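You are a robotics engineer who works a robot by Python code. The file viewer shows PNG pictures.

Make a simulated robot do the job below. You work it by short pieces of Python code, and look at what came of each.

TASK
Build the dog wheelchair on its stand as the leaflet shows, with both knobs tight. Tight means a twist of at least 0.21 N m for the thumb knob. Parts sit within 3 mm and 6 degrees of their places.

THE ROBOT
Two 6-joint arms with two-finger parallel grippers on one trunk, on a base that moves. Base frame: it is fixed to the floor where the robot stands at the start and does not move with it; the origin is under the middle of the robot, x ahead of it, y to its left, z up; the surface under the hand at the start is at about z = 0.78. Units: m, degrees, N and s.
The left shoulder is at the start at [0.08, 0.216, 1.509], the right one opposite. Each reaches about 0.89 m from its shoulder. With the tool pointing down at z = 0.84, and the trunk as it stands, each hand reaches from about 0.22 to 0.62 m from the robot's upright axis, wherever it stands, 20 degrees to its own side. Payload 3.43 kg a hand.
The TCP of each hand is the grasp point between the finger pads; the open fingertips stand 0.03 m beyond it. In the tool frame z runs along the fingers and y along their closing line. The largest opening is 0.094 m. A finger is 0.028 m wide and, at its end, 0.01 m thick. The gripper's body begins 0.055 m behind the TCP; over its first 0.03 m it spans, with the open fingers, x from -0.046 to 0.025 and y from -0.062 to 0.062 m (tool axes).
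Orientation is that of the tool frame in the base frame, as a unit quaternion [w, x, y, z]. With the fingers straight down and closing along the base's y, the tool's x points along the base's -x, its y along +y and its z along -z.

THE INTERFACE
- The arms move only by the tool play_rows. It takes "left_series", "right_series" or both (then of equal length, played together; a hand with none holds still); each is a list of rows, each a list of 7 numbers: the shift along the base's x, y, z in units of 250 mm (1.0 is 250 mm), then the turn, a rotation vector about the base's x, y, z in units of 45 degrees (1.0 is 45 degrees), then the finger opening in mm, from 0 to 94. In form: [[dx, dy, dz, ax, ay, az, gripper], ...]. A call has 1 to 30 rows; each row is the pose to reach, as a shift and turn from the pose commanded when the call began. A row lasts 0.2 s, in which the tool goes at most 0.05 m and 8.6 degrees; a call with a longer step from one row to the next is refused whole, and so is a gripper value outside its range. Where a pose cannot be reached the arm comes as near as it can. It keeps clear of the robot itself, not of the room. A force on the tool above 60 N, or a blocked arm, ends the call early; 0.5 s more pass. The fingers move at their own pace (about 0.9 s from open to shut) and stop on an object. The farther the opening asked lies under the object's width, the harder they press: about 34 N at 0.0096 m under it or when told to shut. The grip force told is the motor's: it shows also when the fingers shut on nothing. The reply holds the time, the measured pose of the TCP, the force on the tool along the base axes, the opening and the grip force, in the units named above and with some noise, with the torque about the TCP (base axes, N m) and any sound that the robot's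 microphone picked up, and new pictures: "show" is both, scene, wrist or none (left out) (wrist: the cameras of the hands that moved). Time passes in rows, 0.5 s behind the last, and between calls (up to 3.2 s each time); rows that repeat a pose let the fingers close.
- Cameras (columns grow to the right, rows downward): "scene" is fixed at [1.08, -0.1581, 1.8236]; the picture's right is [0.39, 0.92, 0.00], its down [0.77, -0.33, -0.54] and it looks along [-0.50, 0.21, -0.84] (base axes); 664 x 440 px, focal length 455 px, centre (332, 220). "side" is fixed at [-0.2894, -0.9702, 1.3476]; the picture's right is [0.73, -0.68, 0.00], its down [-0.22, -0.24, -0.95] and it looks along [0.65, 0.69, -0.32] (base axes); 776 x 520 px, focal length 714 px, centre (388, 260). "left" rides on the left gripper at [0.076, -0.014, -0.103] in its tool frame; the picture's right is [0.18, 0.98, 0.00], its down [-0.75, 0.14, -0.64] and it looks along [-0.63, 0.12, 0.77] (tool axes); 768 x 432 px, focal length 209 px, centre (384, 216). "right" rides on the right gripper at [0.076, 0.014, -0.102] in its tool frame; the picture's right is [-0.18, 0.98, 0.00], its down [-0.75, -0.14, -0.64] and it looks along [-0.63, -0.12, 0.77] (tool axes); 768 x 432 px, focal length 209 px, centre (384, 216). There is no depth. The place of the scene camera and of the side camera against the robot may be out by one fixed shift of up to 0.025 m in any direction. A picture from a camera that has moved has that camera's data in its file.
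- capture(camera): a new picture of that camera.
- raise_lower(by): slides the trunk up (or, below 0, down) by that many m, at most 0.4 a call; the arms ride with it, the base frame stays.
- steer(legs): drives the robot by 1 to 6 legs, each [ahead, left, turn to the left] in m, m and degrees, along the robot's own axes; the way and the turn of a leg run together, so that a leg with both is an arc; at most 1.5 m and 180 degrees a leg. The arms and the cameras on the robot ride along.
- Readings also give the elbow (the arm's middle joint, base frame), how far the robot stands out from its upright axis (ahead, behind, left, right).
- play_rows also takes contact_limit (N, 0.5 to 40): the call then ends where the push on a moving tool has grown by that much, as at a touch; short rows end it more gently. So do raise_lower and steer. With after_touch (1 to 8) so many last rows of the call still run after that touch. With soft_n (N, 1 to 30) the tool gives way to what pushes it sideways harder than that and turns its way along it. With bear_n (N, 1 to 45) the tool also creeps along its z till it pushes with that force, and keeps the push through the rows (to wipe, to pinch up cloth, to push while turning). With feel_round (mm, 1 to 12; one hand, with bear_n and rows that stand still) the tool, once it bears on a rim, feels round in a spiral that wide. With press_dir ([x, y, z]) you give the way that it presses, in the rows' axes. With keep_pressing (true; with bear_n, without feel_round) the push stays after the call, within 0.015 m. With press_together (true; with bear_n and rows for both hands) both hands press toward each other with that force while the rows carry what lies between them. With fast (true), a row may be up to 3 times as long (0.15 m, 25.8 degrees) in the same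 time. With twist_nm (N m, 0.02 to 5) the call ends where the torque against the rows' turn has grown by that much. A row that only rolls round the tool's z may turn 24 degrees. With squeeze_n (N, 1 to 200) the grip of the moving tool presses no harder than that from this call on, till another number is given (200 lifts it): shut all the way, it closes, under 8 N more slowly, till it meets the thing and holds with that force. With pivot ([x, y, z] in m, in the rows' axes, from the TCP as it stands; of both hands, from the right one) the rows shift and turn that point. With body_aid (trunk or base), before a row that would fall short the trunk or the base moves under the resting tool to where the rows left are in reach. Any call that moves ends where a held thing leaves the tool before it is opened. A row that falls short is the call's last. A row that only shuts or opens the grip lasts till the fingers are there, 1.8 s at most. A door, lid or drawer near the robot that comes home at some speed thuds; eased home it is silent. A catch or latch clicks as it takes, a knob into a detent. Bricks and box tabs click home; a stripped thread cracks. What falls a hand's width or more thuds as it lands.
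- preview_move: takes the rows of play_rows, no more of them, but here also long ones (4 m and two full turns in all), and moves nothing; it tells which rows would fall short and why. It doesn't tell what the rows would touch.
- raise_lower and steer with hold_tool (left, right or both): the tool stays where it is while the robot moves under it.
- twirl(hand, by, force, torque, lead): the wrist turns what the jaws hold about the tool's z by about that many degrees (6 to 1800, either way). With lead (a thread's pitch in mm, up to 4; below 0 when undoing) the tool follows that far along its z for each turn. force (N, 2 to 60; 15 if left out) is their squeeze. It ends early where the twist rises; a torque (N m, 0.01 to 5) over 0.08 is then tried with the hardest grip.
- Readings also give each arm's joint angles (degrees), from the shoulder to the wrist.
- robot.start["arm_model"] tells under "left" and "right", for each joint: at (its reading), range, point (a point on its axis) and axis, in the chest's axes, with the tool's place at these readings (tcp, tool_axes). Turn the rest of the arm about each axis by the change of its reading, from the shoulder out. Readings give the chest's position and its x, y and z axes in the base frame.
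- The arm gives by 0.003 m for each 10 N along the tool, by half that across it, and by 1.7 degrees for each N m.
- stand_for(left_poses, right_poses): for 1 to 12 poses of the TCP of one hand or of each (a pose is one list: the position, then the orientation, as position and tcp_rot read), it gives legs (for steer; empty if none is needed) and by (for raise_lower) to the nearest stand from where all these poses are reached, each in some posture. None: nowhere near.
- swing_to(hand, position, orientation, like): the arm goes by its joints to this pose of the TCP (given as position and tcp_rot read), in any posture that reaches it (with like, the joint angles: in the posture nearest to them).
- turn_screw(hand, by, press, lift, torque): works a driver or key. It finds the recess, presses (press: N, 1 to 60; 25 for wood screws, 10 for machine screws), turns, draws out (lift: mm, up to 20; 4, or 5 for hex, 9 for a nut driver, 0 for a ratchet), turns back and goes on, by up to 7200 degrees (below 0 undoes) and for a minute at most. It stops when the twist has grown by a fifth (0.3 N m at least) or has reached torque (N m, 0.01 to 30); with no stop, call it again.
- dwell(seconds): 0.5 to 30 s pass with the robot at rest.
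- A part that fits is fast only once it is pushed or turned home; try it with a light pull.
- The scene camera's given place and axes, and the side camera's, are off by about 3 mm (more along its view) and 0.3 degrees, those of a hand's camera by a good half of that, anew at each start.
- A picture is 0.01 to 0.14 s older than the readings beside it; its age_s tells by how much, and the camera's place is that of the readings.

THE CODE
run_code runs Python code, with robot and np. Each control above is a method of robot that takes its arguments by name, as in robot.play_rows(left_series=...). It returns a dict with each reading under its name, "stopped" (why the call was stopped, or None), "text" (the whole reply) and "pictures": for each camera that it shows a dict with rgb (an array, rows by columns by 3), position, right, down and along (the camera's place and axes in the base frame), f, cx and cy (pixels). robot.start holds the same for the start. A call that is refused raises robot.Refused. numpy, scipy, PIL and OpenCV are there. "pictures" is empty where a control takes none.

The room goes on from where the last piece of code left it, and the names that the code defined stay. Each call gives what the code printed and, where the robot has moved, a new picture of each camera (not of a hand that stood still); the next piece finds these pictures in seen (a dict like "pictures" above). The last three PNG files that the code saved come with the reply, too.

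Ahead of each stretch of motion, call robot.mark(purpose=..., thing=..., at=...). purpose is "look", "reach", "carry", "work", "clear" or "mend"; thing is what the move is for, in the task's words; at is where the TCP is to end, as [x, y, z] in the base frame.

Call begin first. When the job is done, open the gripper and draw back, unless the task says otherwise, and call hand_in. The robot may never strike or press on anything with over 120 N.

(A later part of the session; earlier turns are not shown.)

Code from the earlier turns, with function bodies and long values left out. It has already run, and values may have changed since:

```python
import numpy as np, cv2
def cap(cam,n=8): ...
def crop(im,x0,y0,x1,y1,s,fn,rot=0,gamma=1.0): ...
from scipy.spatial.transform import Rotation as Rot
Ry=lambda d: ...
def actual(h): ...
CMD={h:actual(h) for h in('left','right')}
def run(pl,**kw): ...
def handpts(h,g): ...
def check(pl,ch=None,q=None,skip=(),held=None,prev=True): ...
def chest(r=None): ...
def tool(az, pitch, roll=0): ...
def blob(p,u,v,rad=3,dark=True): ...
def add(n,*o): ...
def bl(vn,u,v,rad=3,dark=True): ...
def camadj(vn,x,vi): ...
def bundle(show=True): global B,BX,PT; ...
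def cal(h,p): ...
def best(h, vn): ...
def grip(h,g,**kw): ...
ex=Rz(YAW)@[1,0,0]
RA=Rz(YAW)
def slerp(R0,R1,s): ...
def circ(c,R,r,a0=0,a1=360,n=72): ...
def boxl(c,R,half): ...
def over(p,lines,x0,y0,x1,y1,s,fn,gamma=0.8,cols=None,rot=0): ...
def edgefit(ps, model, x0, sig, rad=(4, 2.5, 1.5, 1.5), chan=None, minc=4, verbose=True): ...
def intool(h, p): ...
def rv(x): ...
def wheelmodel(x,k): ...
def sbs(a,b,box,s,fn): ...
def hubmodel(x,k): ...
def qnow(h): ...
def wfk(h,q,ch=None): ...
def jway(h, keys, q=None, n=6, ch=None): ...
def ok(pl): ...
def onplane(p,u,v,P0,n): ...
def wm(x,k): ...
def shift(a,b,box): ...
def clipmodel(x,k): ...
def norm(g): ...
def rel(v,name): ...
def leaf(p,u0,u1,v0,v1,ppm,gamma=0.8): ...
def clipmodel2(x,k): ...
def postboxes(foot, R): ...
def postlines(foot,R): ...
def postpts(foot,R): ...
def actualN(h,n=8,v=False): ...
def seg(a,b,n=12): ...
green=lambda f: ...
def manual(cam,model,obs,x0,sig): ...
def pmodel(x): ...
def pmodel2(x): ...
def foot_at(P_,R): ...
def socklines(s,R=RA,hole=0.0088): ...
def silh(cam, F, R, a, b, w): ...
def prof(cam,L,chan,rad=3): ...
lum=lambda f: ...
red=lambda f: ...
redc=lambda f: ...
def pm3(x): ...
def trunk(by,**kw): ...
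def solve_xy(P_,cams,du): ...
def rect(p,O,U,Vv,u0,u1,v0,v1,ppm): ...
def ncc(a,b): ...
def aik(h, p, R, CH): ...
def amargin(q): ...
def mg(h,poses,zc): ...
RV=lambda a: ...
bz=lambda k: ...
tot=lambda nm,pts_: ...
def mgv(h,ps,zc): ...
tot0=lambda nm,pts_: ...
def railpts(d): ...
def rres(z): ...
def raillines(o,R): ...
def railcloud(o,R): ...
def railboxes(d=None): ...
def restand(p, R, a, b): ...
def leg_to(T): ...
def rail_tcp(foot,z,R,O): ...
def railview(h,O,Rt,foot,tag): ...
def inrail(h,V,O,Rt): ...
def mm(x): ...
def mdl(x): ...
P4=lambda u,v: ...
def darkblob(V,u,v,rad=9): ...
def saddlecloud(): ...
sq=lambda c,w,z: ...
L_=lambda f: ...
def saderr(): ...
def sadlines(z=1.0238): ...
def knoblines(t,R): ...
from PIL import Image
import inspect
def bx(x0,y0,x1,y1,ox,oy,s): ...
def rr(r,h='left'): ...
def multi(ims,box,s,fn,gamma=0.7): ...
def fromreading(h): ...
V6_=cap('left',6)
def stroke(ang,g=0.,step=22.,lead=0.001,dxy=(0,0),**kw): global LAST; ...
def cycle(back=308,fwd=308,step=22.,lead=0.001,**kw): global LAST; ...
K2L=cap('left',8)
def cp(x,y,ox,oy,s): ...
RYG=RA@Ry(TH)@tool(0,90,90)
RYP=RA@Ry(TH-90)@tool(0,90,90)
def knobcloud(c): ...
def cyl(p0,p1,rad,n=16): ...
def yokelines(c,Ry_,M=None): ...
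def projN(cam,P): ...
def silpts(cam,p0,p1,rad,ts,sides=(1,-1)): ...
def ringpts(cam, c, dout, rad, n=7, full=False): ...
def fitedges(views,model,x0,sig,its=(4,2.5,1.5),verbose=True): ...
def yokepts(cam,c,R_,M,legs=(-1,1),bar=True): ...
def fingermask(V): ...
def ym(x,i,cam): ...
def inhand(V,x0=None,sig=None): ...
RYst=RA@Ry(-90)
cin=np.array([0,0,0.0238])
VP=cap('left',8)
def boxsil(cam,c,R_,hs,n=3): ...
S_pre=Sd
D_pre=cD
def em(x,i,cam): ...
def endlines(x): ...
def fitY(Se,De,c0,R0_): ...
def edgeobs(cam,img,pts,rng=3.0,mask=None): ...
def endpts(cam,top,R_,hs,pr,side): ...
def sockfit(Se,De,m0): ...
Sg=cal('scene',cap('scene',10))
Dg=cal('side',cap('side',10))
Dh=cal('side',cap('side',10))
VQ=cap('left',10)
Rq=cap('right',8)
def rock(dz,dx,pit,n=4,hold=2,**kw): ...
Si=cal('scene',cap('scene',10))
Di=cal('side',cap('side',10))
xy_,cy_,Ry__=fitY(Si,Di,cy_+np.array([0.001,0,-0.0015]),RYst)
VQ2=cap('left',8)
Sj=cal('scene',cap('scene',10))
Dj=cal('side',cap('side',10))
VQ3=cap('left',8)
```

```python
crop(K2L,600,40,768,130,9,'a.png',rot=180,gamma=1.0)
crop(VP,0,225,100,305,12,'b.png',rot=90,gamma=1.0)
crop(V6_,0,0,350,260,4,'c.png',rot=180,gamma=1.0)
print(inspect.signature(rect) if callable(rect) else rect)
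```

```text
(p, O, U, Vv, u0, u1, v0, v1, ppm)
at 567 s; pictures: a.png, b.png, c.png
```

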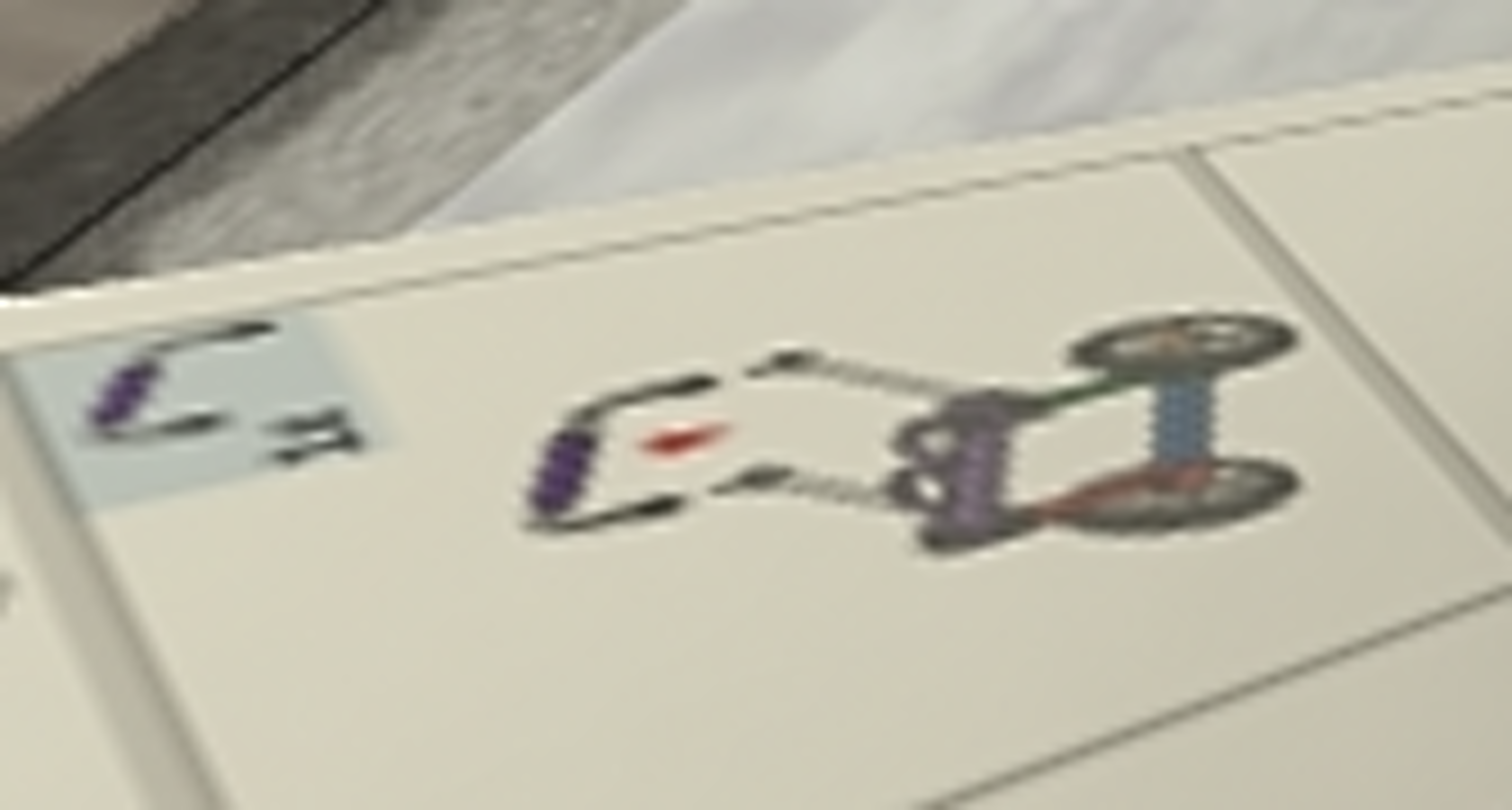

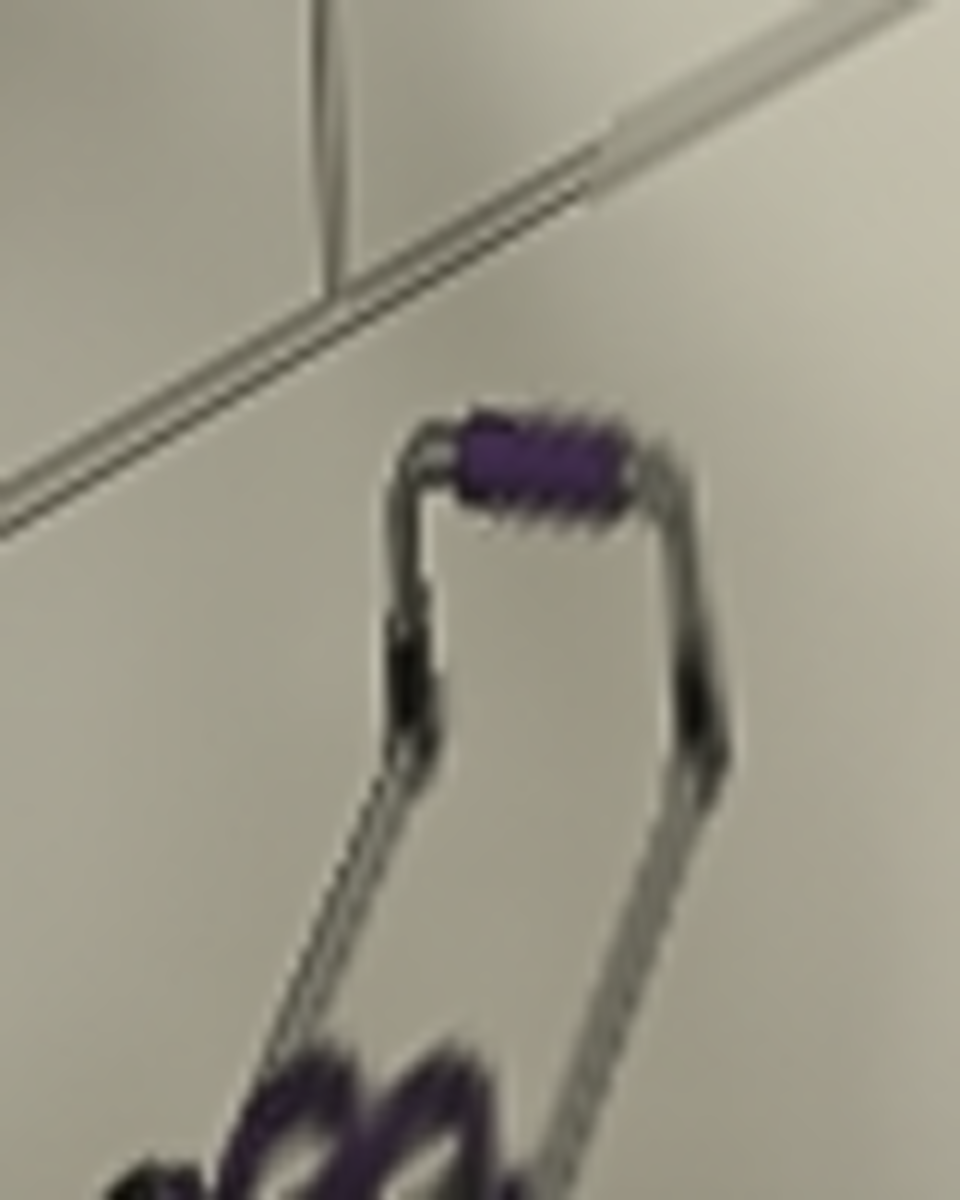

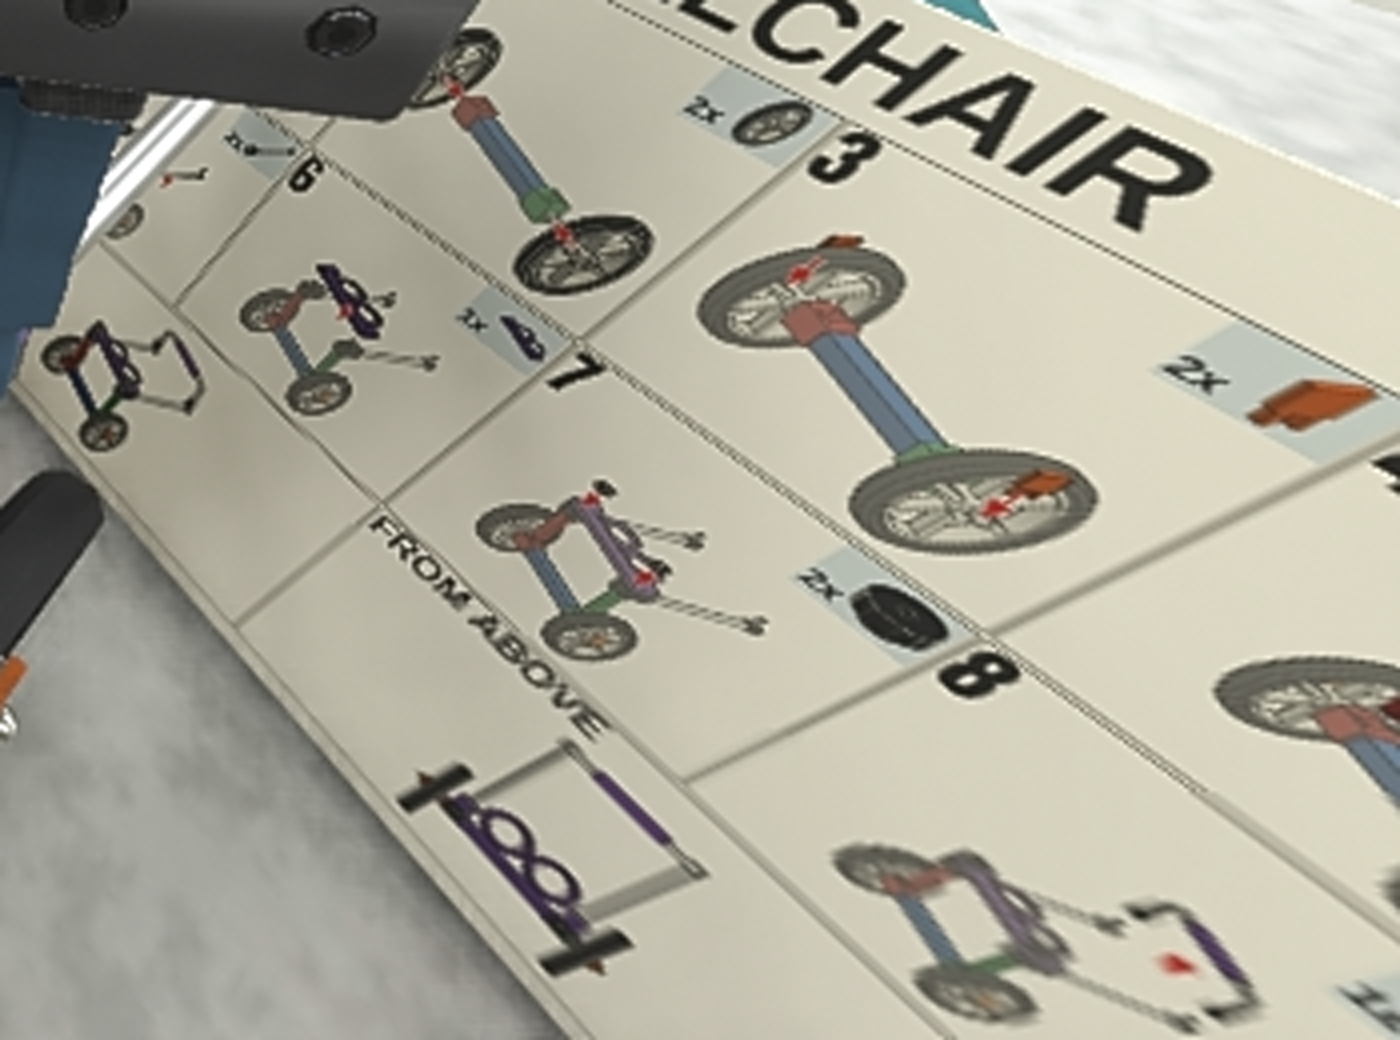

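```python
def bm(V):
    a=V['rgb'].astype(float); m_=((a[...,2]>a[...,0]+15)&(a[...,1]>a[...,0]+8))
    m_=cv2.dilate(m_.astype('uint8'),np.ones((5,5),'uint8'))>0
    return lambda u: m_[int(round(u[1])),int(round(u[0]))]
def state(Sx,Dx,c0,tR,tL):
    def mb(x,i,cam):
        R_=Rot.from_rotvec(np.radians([x[3],0,x[4]])).as_matrix()@RYst
        T=lambda v:x[:3]+R_@np.array(v,float)
        P=silpts(cam,T([0,-0.0463,0]),T([0,0.0463,0]),0.0095,np.linspace(0.06,0.94,16))
        for s in (-1,1):
            cc_=T([0,s*0.0463,0])
            if (np.array(cam['position'])-cc_)@(R_[:,1]*s)<0 and i==0: P+=ringpts(cam,cc_,R_[:,1]*s,0.0092,5)
        return P
    xb=fitedges([(Sx,Sx,bm(Sx)),(Dx,Dx,bm(Dx))],mb,list(c0)+[0,0],[0.002]*3+[0.7,0.7],its=(2,1.5),verbose=False)
    def me(x,i,cam):
        P=[]
        for t_ in (x[:3],x[3:6]):
            hs=np.array([0.0096,0.0095,0.006])
            P+=[(p_,d) for p_,d in boxsil(cam,t_-[0,0,0.006],RA,hs,4) if (p_-t_)@ex>-0.009 and p_[2]<t_[2]-0.001]
            P+=silpts(cam,t_,t_+[0.0003,0,0.028],0.0094,np.linspace(0.25,0.85,6))
        return P
    xe=fitedges([(Sx,Sx,bm(Sx)),(Dx,Dx,bm(Dx))],me,list(tR)+list(tL),[0.002]*6,its=(1.8,1.4),verbose=False)
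    m_=(xe[:3]+xe[3:])/2; d=xb[:3]-m_
    print('bar',np.round(xb,4),'ends',np.round(xe,4)); print(' bar-ends',np.round(d@RA*1000,1),'lean',np.degrees(np.arctan2(d@ex,d[2])))
    return xb,xe
xb1,xe1=state(Sg,Dg,[0.6944,0.0967,1.0679],[0.690,0.012,0.994],[0.6995,0.181,0.994])
xb2,xe2=state(Sj,Dj,[0.6975,0.0955,1.064],[0.692,0.011,0.9905],[0.7015,0.180,0.9905])
print('hand',actual('left'), Rot.from_matrix(actual('left')[1]@RYP.T).as_rotvec(degrees=True))
def knobfit(Sx,Dx,c0):
    def m(x,i,cam):
        return silpts(cam,x[:3],x[:3]-[0,0,0.010],0.0152,np.linspace(0.2,0.8,4))+ringpts(cam,x[:3],np.array([0,0,1.]),0.0152,9)
    return fitedges([(Sx,Sx,bm(Sx)),(Dx,Dx,bm(Dx))],m,c0,[0.003]*3,its=(2.5,1.8,1.4),verbose=False)
print('knobG pre',knobfit(S_pre,D_pre,[0.461,0.023,1.040]),'now',knobfit(Sj,Dj,[0.464,0.023,1.040]))
over(Dj,yokelines(xb2[:3],RYst)+sum([boxl(t_-[0,0,0.006],RA,np.array([0.0096,0.0095,0.006])) for t_ in (xe2[:3],xe2[3:])],[]),350,140,430,215,13,'a.png')
over(Sj,yokelines(xb2[:3],RYst)+sum([boxl(t_-[0,0,0.006],RA,np.array([0.0096,0.0095,0.006])) for t_ in (xe2[:3],xe2[3:])],[]),315,205,425,280,12,'b.png')
```

```text
bar [ 0.6952  0.0977  1.0694  0.2198 -0.0588] ends [0.69   0.0111 0.9937 0.6999 0.1808 0.9932]
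 bar-ends [ 0.2  1.8 76. ] lean 0.12517008636215804
bar [0.6982 0.0974 1.0645 0.303  0.109 ] ends [0.6932 0.0111 0.9922 0.7024 0.1806 0.9883]
 bar-ends [ 0.3  1.6 74.2] lean 0.2313093669494433
hand (array([0.6728, 0.095 , 1.0701]), array([[ 0.0621,  0.2043,  0.9769],
       [ 0.9981, -0.0104, -0.0613],
       [-0.0023,  0.9789, -0.2046]])) [-0.0848  0.8098 -0.2614]
knobG pre [0.4617 0.0239 1.0406] now [0.4648 0.0234 1.0405]
at 567 s; pictures: a.png, b.png
```

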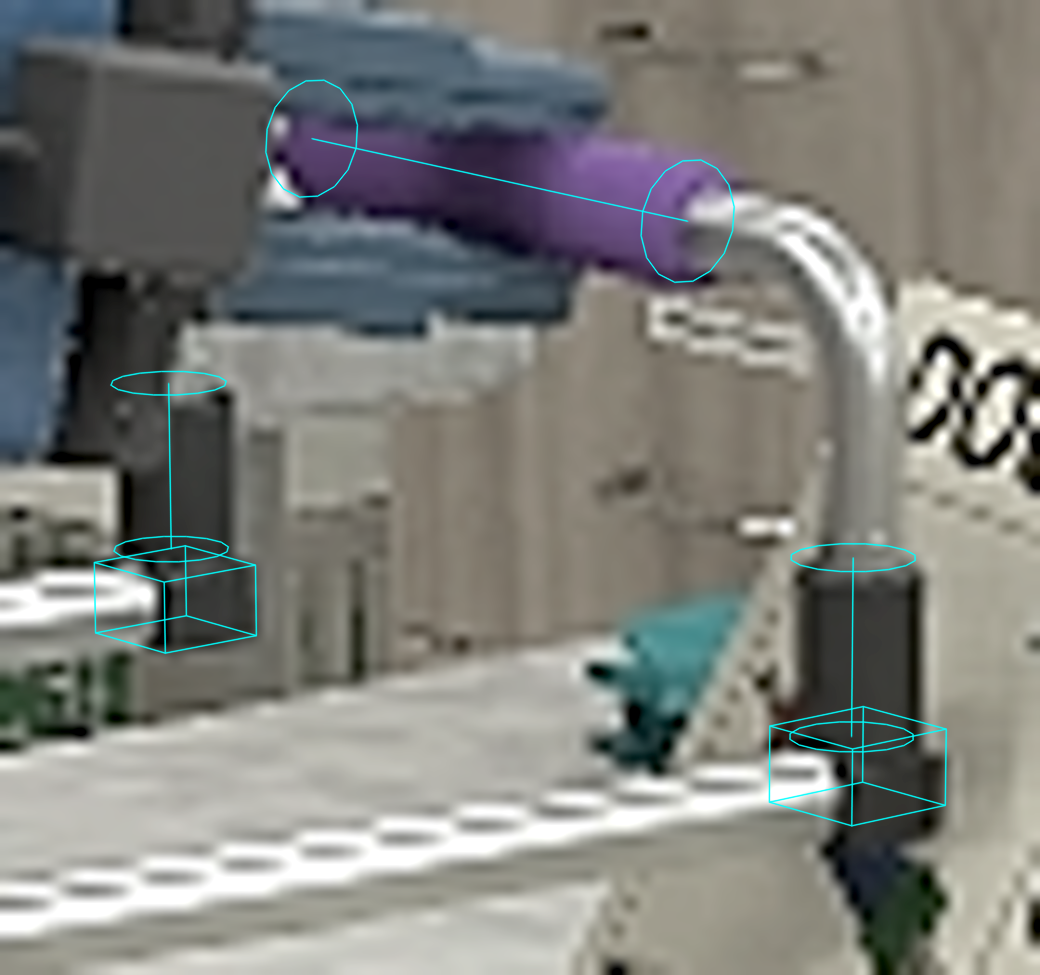

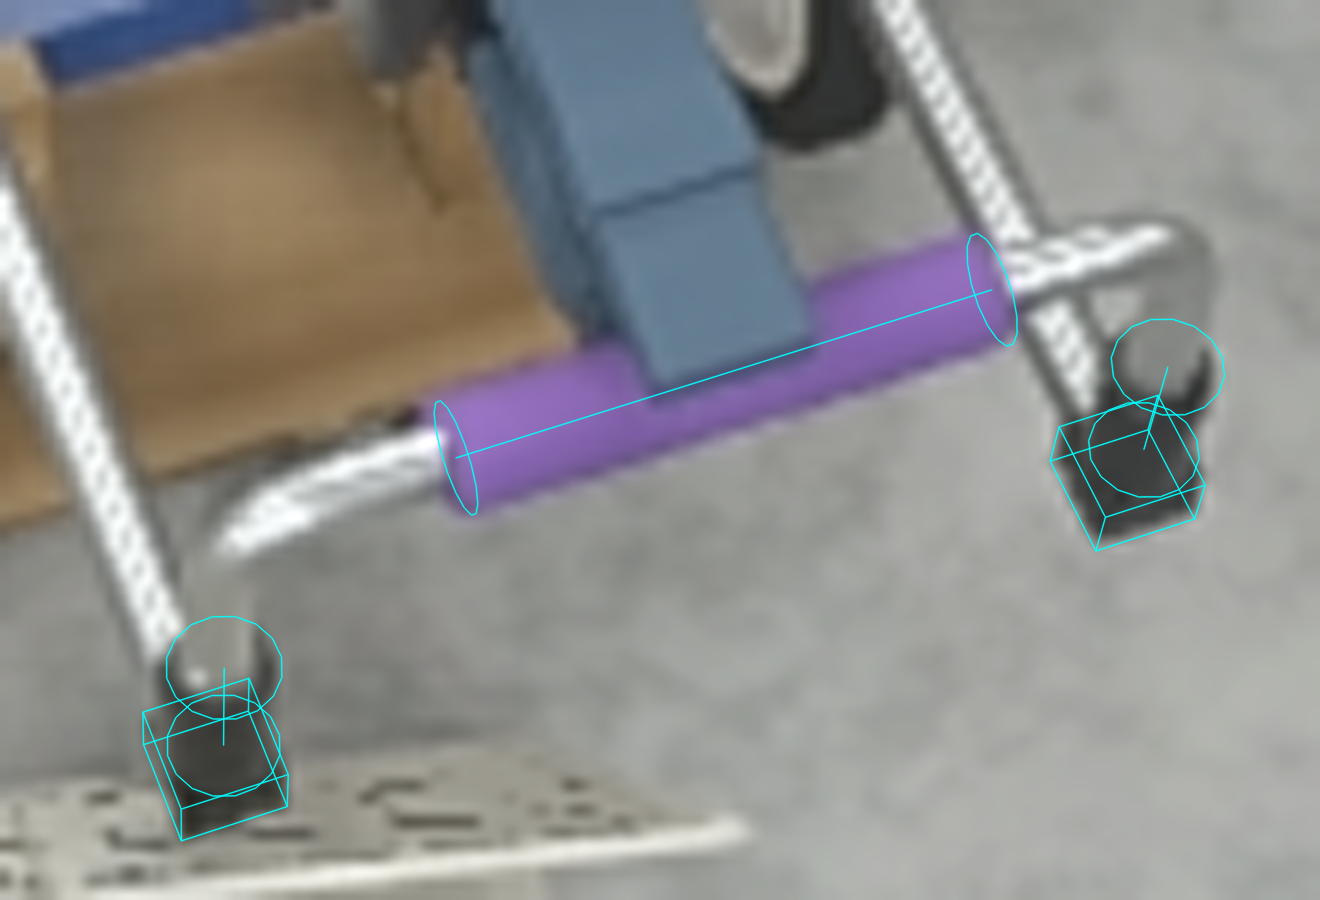

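```python
r=rock(0.002,0.0018,1.2,n=5)
Sk=cal('scene',cap('scene',10)); Dk=cal('side',cap('side',10)); VQ4=cap('left',8)
xb3,xe3=state(Sk,Dk,xb2[:3]+[0.001,0,0.0005],[0.6925,0.011,0.991],[0.702,0.1805,0.990])
print(knobfit(Sk,Dk,[0.464,0.023,1.040]))
multi([VQ,VQ4],(215,0,285,30),11,'a.png',gamma=0.55)
multi([VQ,VQ4],(265,212,335,242),11,'b.png',gamma=0.55)
```

```text
stopped: None | t 568.9 | base [-0.0174, 0.3903, -19.7] chest z 1.4153
 left: at [0.6744 0.0956 1.0691] cmd-act mm [ 0.4 -0.6 -1.7] deg [0.2 0.6 0.3] F [1.1, -0.3, 7.1] T [-0.13, -0.21, 0.03] w 0.0188 gf 34.0 q [-33  39   0  50 -74 -50 -10]
  > left joints allow a turn about the tool's z of: [160.0, -180.0]
stopped: None | t 568.9 | heard None | pos [0.6752, 0.0956, 1.071] F [1.1, -0.3, 7.1] [1.32, -0.51, 6.89] T [-0.13, -0.21, 0.03] w 0.0188 34.0 q [-33.1, 39.1, 0.0, 50.0, -73.7, -50.2, -9.8]
bar [0.6996 0.0971 1.0641 0.2718 0.1668] ends [0.6934 0.0109 0.9924 0.7026 0.1807 0.9884]
 bar-ends [ 1.5  1.4 73.6] lean 1.1913266784282908
[0.4651 0.0235 1.0404]
at 569 s; pictures: scene, side, a.png, b.png
```

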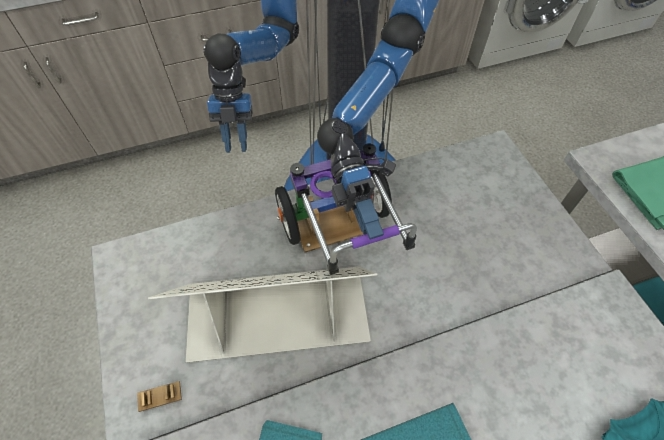

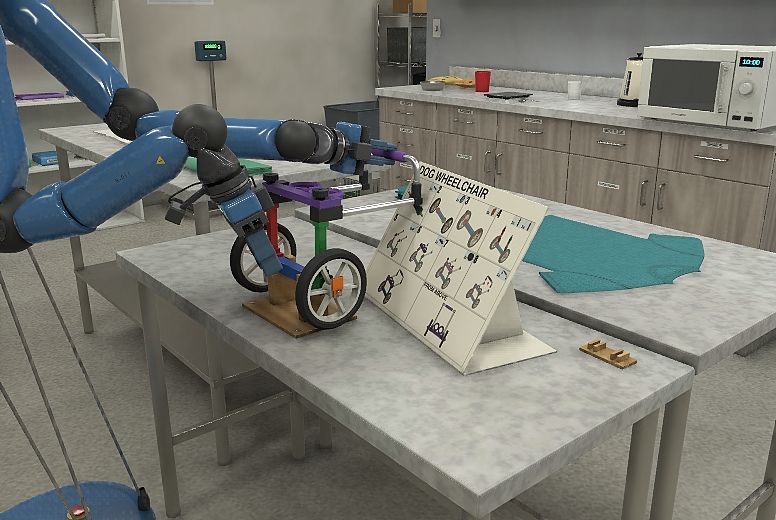

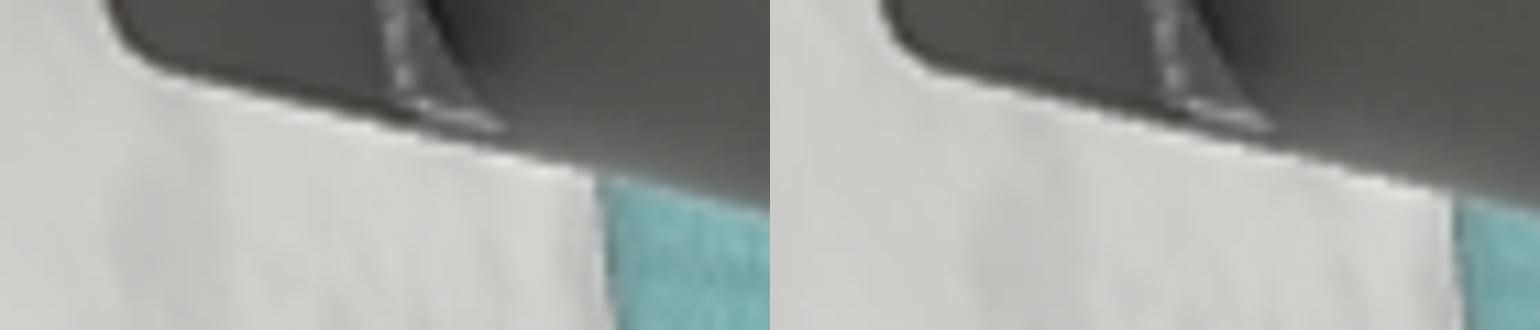

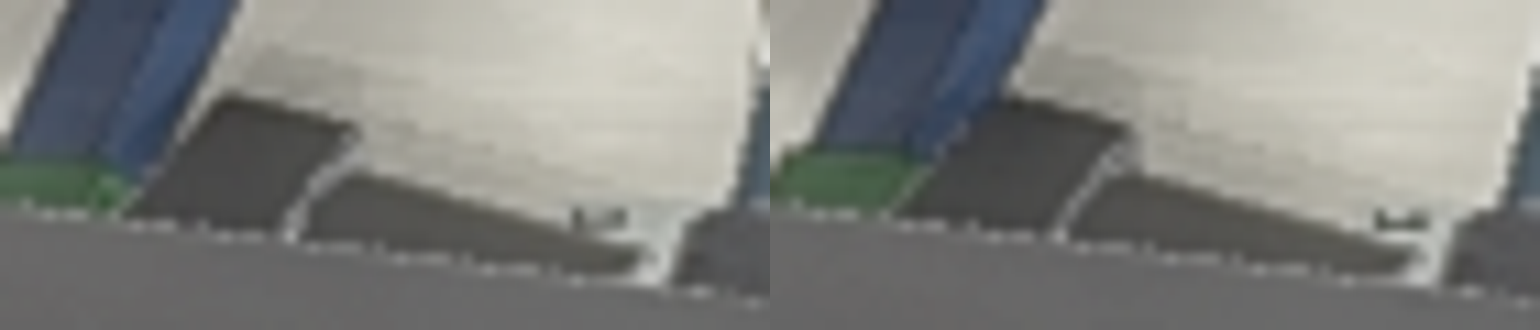

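```python
p,R=CMD['left']
robot.mark(purpose='clear',thing='yoke',at=[0.60,0.16,1.13])
p2=p+np.array([0,0,0.0028])
r=run({'left':[(p+(p2-p)*0.5,R,0.),(p2,R,0.),(p2,R,0.),(p2,R,34.)]}); rr(r)
Sl=cal('scene',cap('scene',12)); Dl=cal('side',cap('side',12)); VQ5=cap('left',8)
xb4,xe4=state(Sl,Dl,xb3[:3],[0.6925,0.011,0.991],[0.702,0.1805,0.990])
print(knobfit(Sl,Dl,[0.464,0.023,1.040]))
multi([VQ4,VQ5],(215,0,285,30),11,'a.png',gamma=0.55)
multi([VQ4,VQ5],(265,212,335,242),11,'b.png',gamma=0.55)
crop(VQ5,230,0,500,250,4.2,'c.png',gamma=0.8)
```

```text
stopped: None | t 570.2 | base [-0.0174, 0.3904, -19.7] chest z 1.4158
 left: at [0.6755 0.0957 1.0676] cmd-act mm [-0.7 -0.6  2.6] deg [-0.1 -0.2  0.2] F [1.0, -0.3, 0.4] T [0.0, -0.01, -0.01] w 0.034 gf 0.0 q [-33  39   0  51 -72 -50 -11]
  > left joints allow a turn about the tool's z of: [160.0, -180.0]
stopped: None | t 570.2 | heard None | pos [0.6759, 0.0946, 1.0695] F [1.0, -0.3, 0.4] [0.26, -0.49, 1.92] T [0.0, -0.01, -0.01] w 0.034 0.0 q [-33.0, 39.0, 0.0, 50.6, -72.4, -50.5, -11.3]
bar [ 0.6982  0.0976  1.0654 -0.2197  0.3375] ends [0.6919 0.0109 0.9903 0.7018 0.1807 0.9903]
 bar-ends [ 1.2  1.9 75.1] lean 0.9200165639688241
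[0.4638 0.0234 1.0405]
at 570 s; pictures: scene, left, side, a.png, b.png, c.png
```

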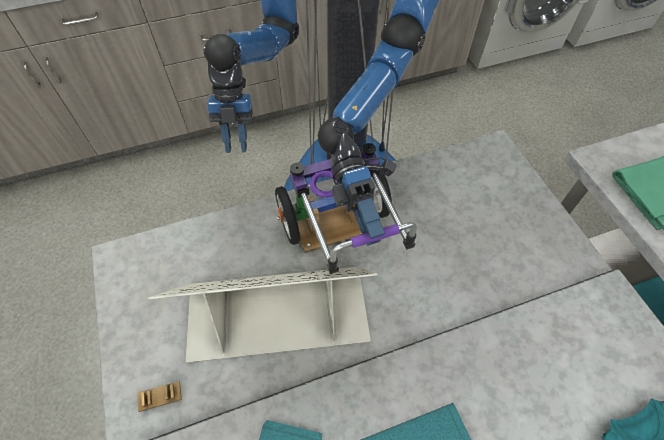

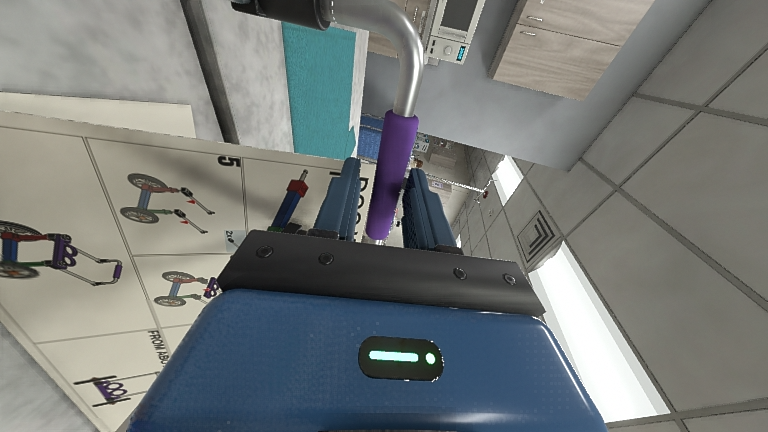

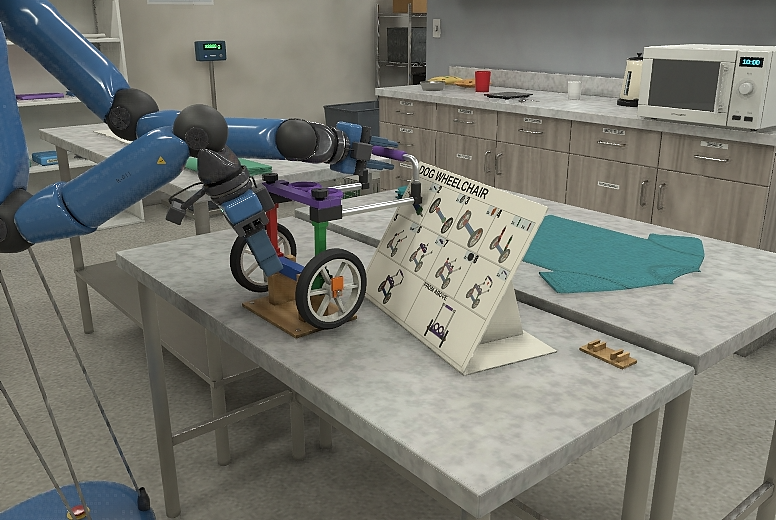

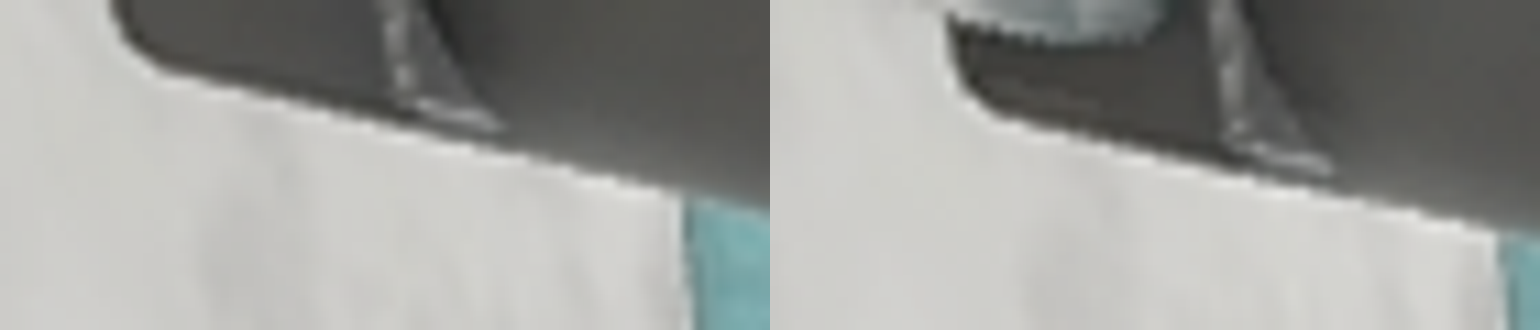

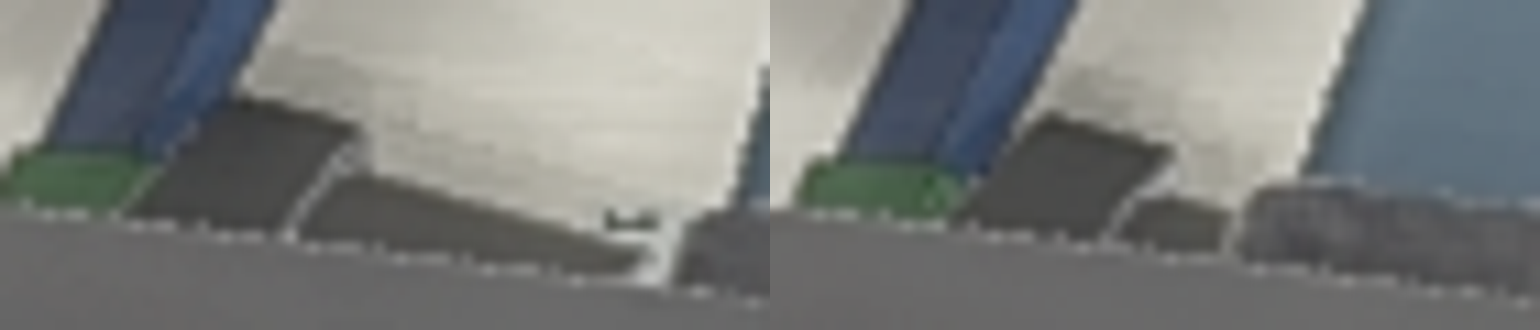

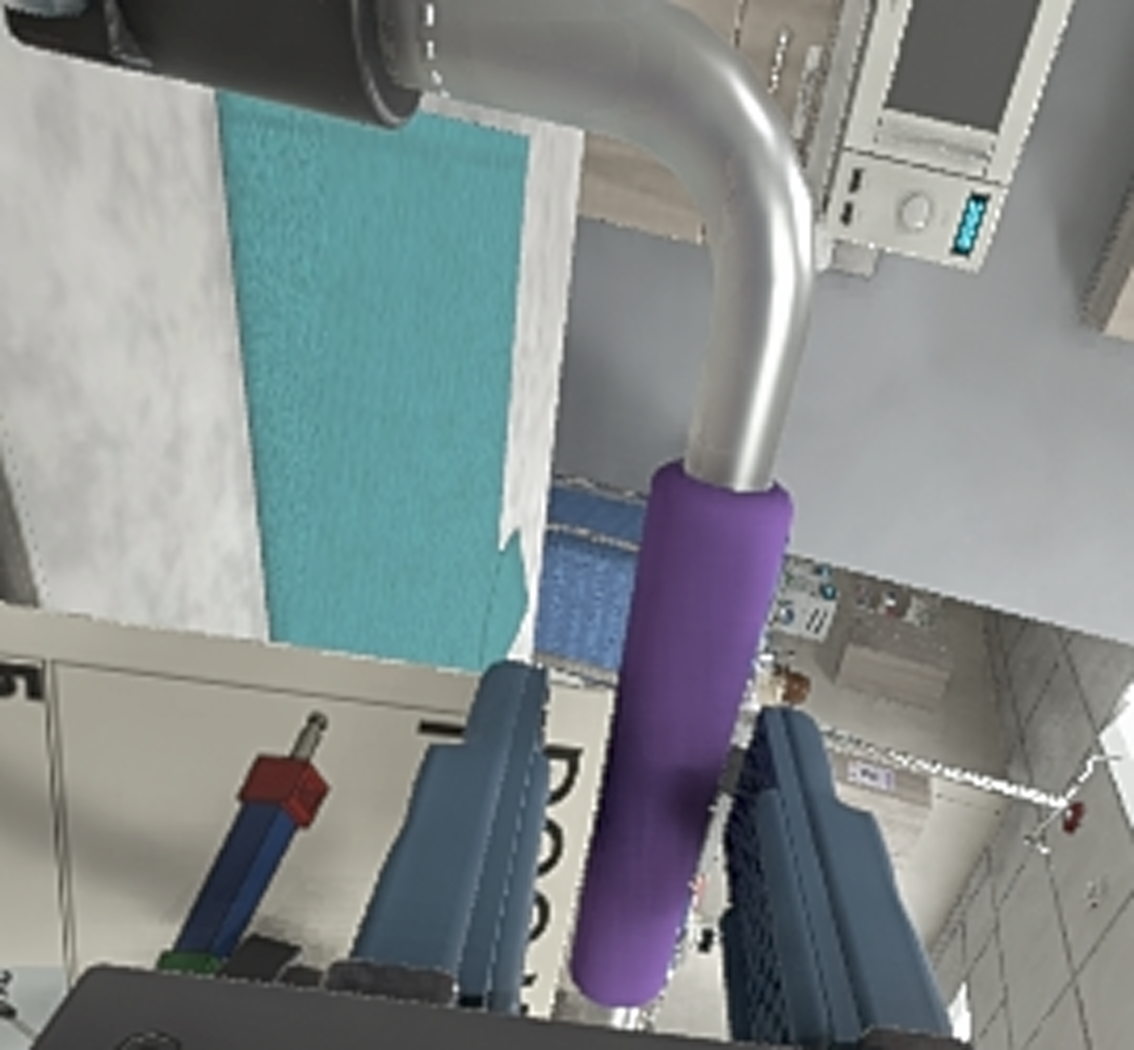

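```python
cT=intool('left',VQ5)
R0_=RYG.T@RA
def m(x,i,cam):
    R_=Rot.from_rotvec(np.radians(x[3:6])).as_matrix()@R0_; c=x[:3]; T=lambda v:c+R_@np.array(v,float)
    P=silpts(cam,T([0,-0.0463,0]),T([0,0.0463,0]),0.0095,np.linspace(0.08,0.92,14))
    P+=ringpts(cam,T([0,-0.0463,0]),-R_[:,1],0.0092,5)
    P+=silpts(cam,T([-0.070,0.085,0]),T([-0.048,0.085,0]),0.0096,np.linspace(0,1,8))
    P+=silpts(cam,T([0,0.049,0]),T([0,0.060,0]),x[6],np.linspace(0,1,4))
    return P
x=fitedges([(cT,VQ5,None)],m,[0,0.0015,0.0225,0,0,0,0.006],[0.003,0.003,0.003,2,1.5,1.5,0.001],its=(6,4,2.5,1.5)); print(np.round(x,4))
Rh_=Rot.from_rotvec(np.radians(x[3:6])).as_matrix()@R0_; ch_=x[:3]
Lb_=[]
for s in (-1,1): Lb_+=boxl(ch_+Rh_@np.array([-0.074-0.006,s*0.085,0]),Rh_,np.array([0.006,0.0095,0.0096]))
over(cT,yokelines(ch_,Rh_)+Lb_,220,0,345,45,12,'a.png',gamma=0.55)
over(cT,yokelines(ch_,Rh_)+Lb_,265,205,345,250,16,'b.png',gamma=0.55)
crop(Dl,345,130,435,220,12,'c.png',gamma=0.7)
```

```text
n 42 median px 0.21110583841249375
[-0.0007  0.0021  0.016   1.0313  1.4785 -0.2291  0.006 ]
at 570 s; pictures: a.png, b.png, c.png
```

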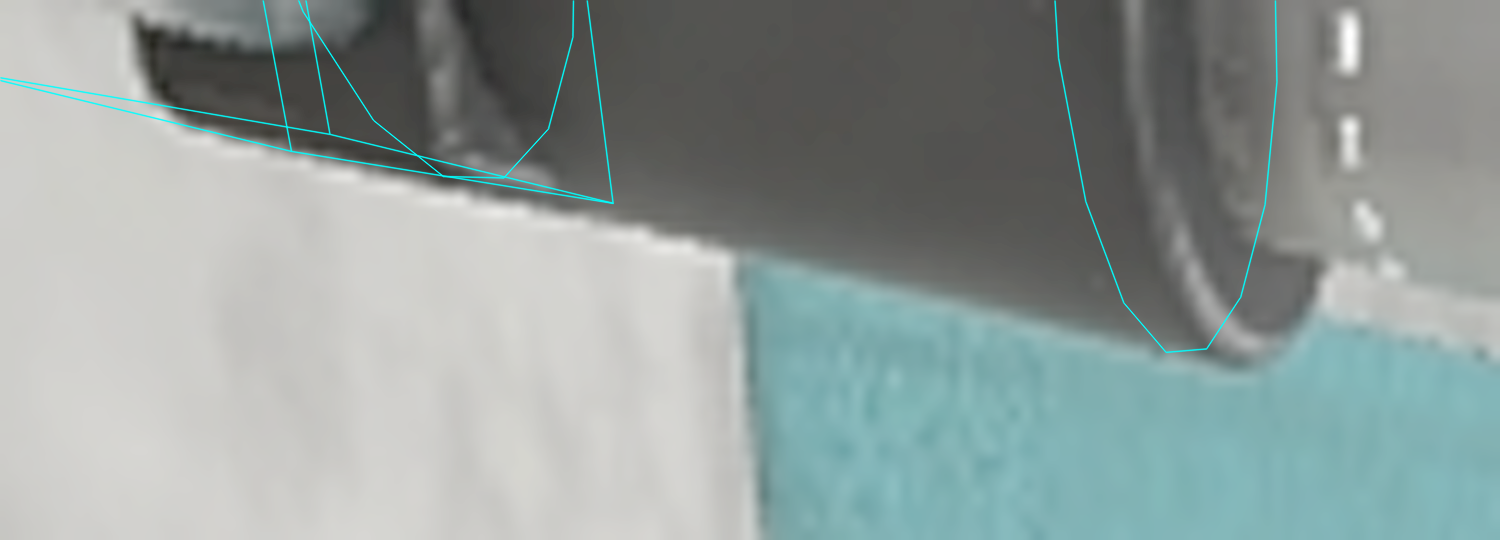

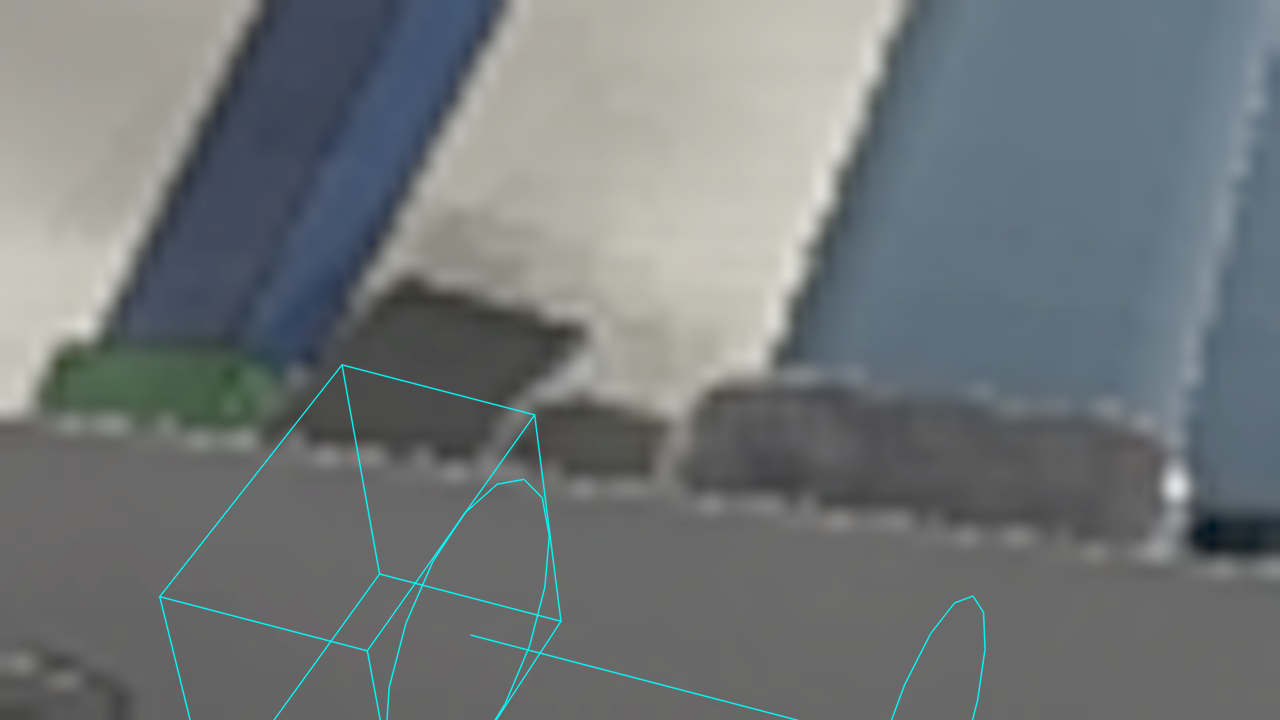

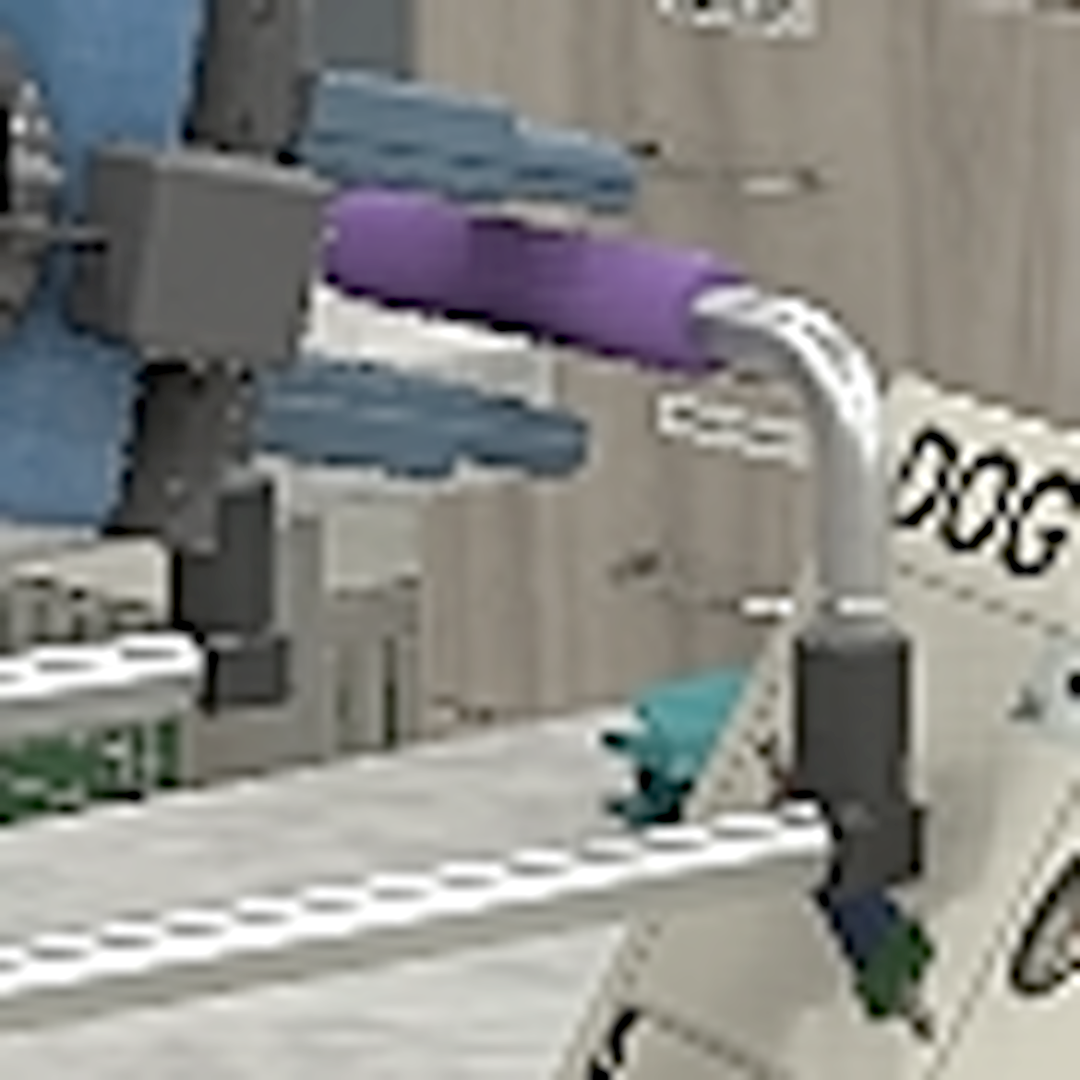

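```python
p,R=CMD['left']
robot.mark(purpose='work',thing='yoke',at=(p+[0,0,0.001]).round(4).tolist())
p1=p+np.array([-0.0005,0,0.0008])
r=run({'left':[(p1,R,26.),(p1,R,0.)]}); rr(r)
VQ6=cap('left',8)
if r.get('heard') is None:
    r=run({'left':[(p1+np.array([0,0,z]),R,0.) for z in (0.0015,0.003,0.004,0.004,0.004)]}); rr(r)
VQ7=cap('left',8); Dm=cal('side',cap('side',10))
multi([VQ6,VQ7],(205,0,285,30),9.5,'a.png',gamma=0.55)
multi([VQ6,VQ7],(260,212,335,242),10,'b.png',gamma=0.55)
multi([Dl,Dm],(350,165,430,215),10,'c.png',gamma=0.6)
```

```text
stopped: None | t 571.4 | base [-0.0174, 0.3904, -19.7] chest z 1.4159
 left: at [0.6738 0.0961 1.072 ] cmd-act mm [ 0.5 -1.1 -1. ] deg [-0.   0.1  0.2] F [-0.2, 1.1, 2.4] T [0.0, -0.01, -0.03] w 0.0185 gf 33.9 q [-33  39   0  51 -72 -51 -12]
  > left joints allow a turn about the tool's z of: [160.0, -180.0]
stopped: None | t 571.4 | heard None | pos [0.6747, 0.0952, 1.0712] F [-0.2, 1.1, 2.4] None T [0.0, -0.01, -0.03] w 0.0185 33.9 q [-33.1, 38.9, 0.0, 51.0, -72.2, -50.6, -11.6]
stopped: None | t 572.5 | base [-0.0174, 0.3904, -19.7] chest z 1.4159
 left: at [0.6758 0.0953 1.0738] cmd-act mm [-1.5 -0.3  1.3] deg [-0.2 -0.1  0.3] F [-0.4, 0.8, -1.5] T [0.03, 0.07, -0.04] w 0.0185 gf 33.9 q [-33  39   0  52 -72 -51 -13]
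  > left joints allow a turn about the tool's z of: [160.0, -180.0]
stopped: None | t 572.5 | heard None | pos [0.6752, 0.0963, 1.0751] F [-0.4, 0.8, -1.5] [-0.04, 0.25, -0.8] T [0.03, 0.07, -0.04] w 0.0185 33.9 q [-33.1, 38.9, 0.0, 51.8, -71.5, -50.9, -12.6]
at 573 s; pictures: scene, left, side, a.png, b.png, c.png
```

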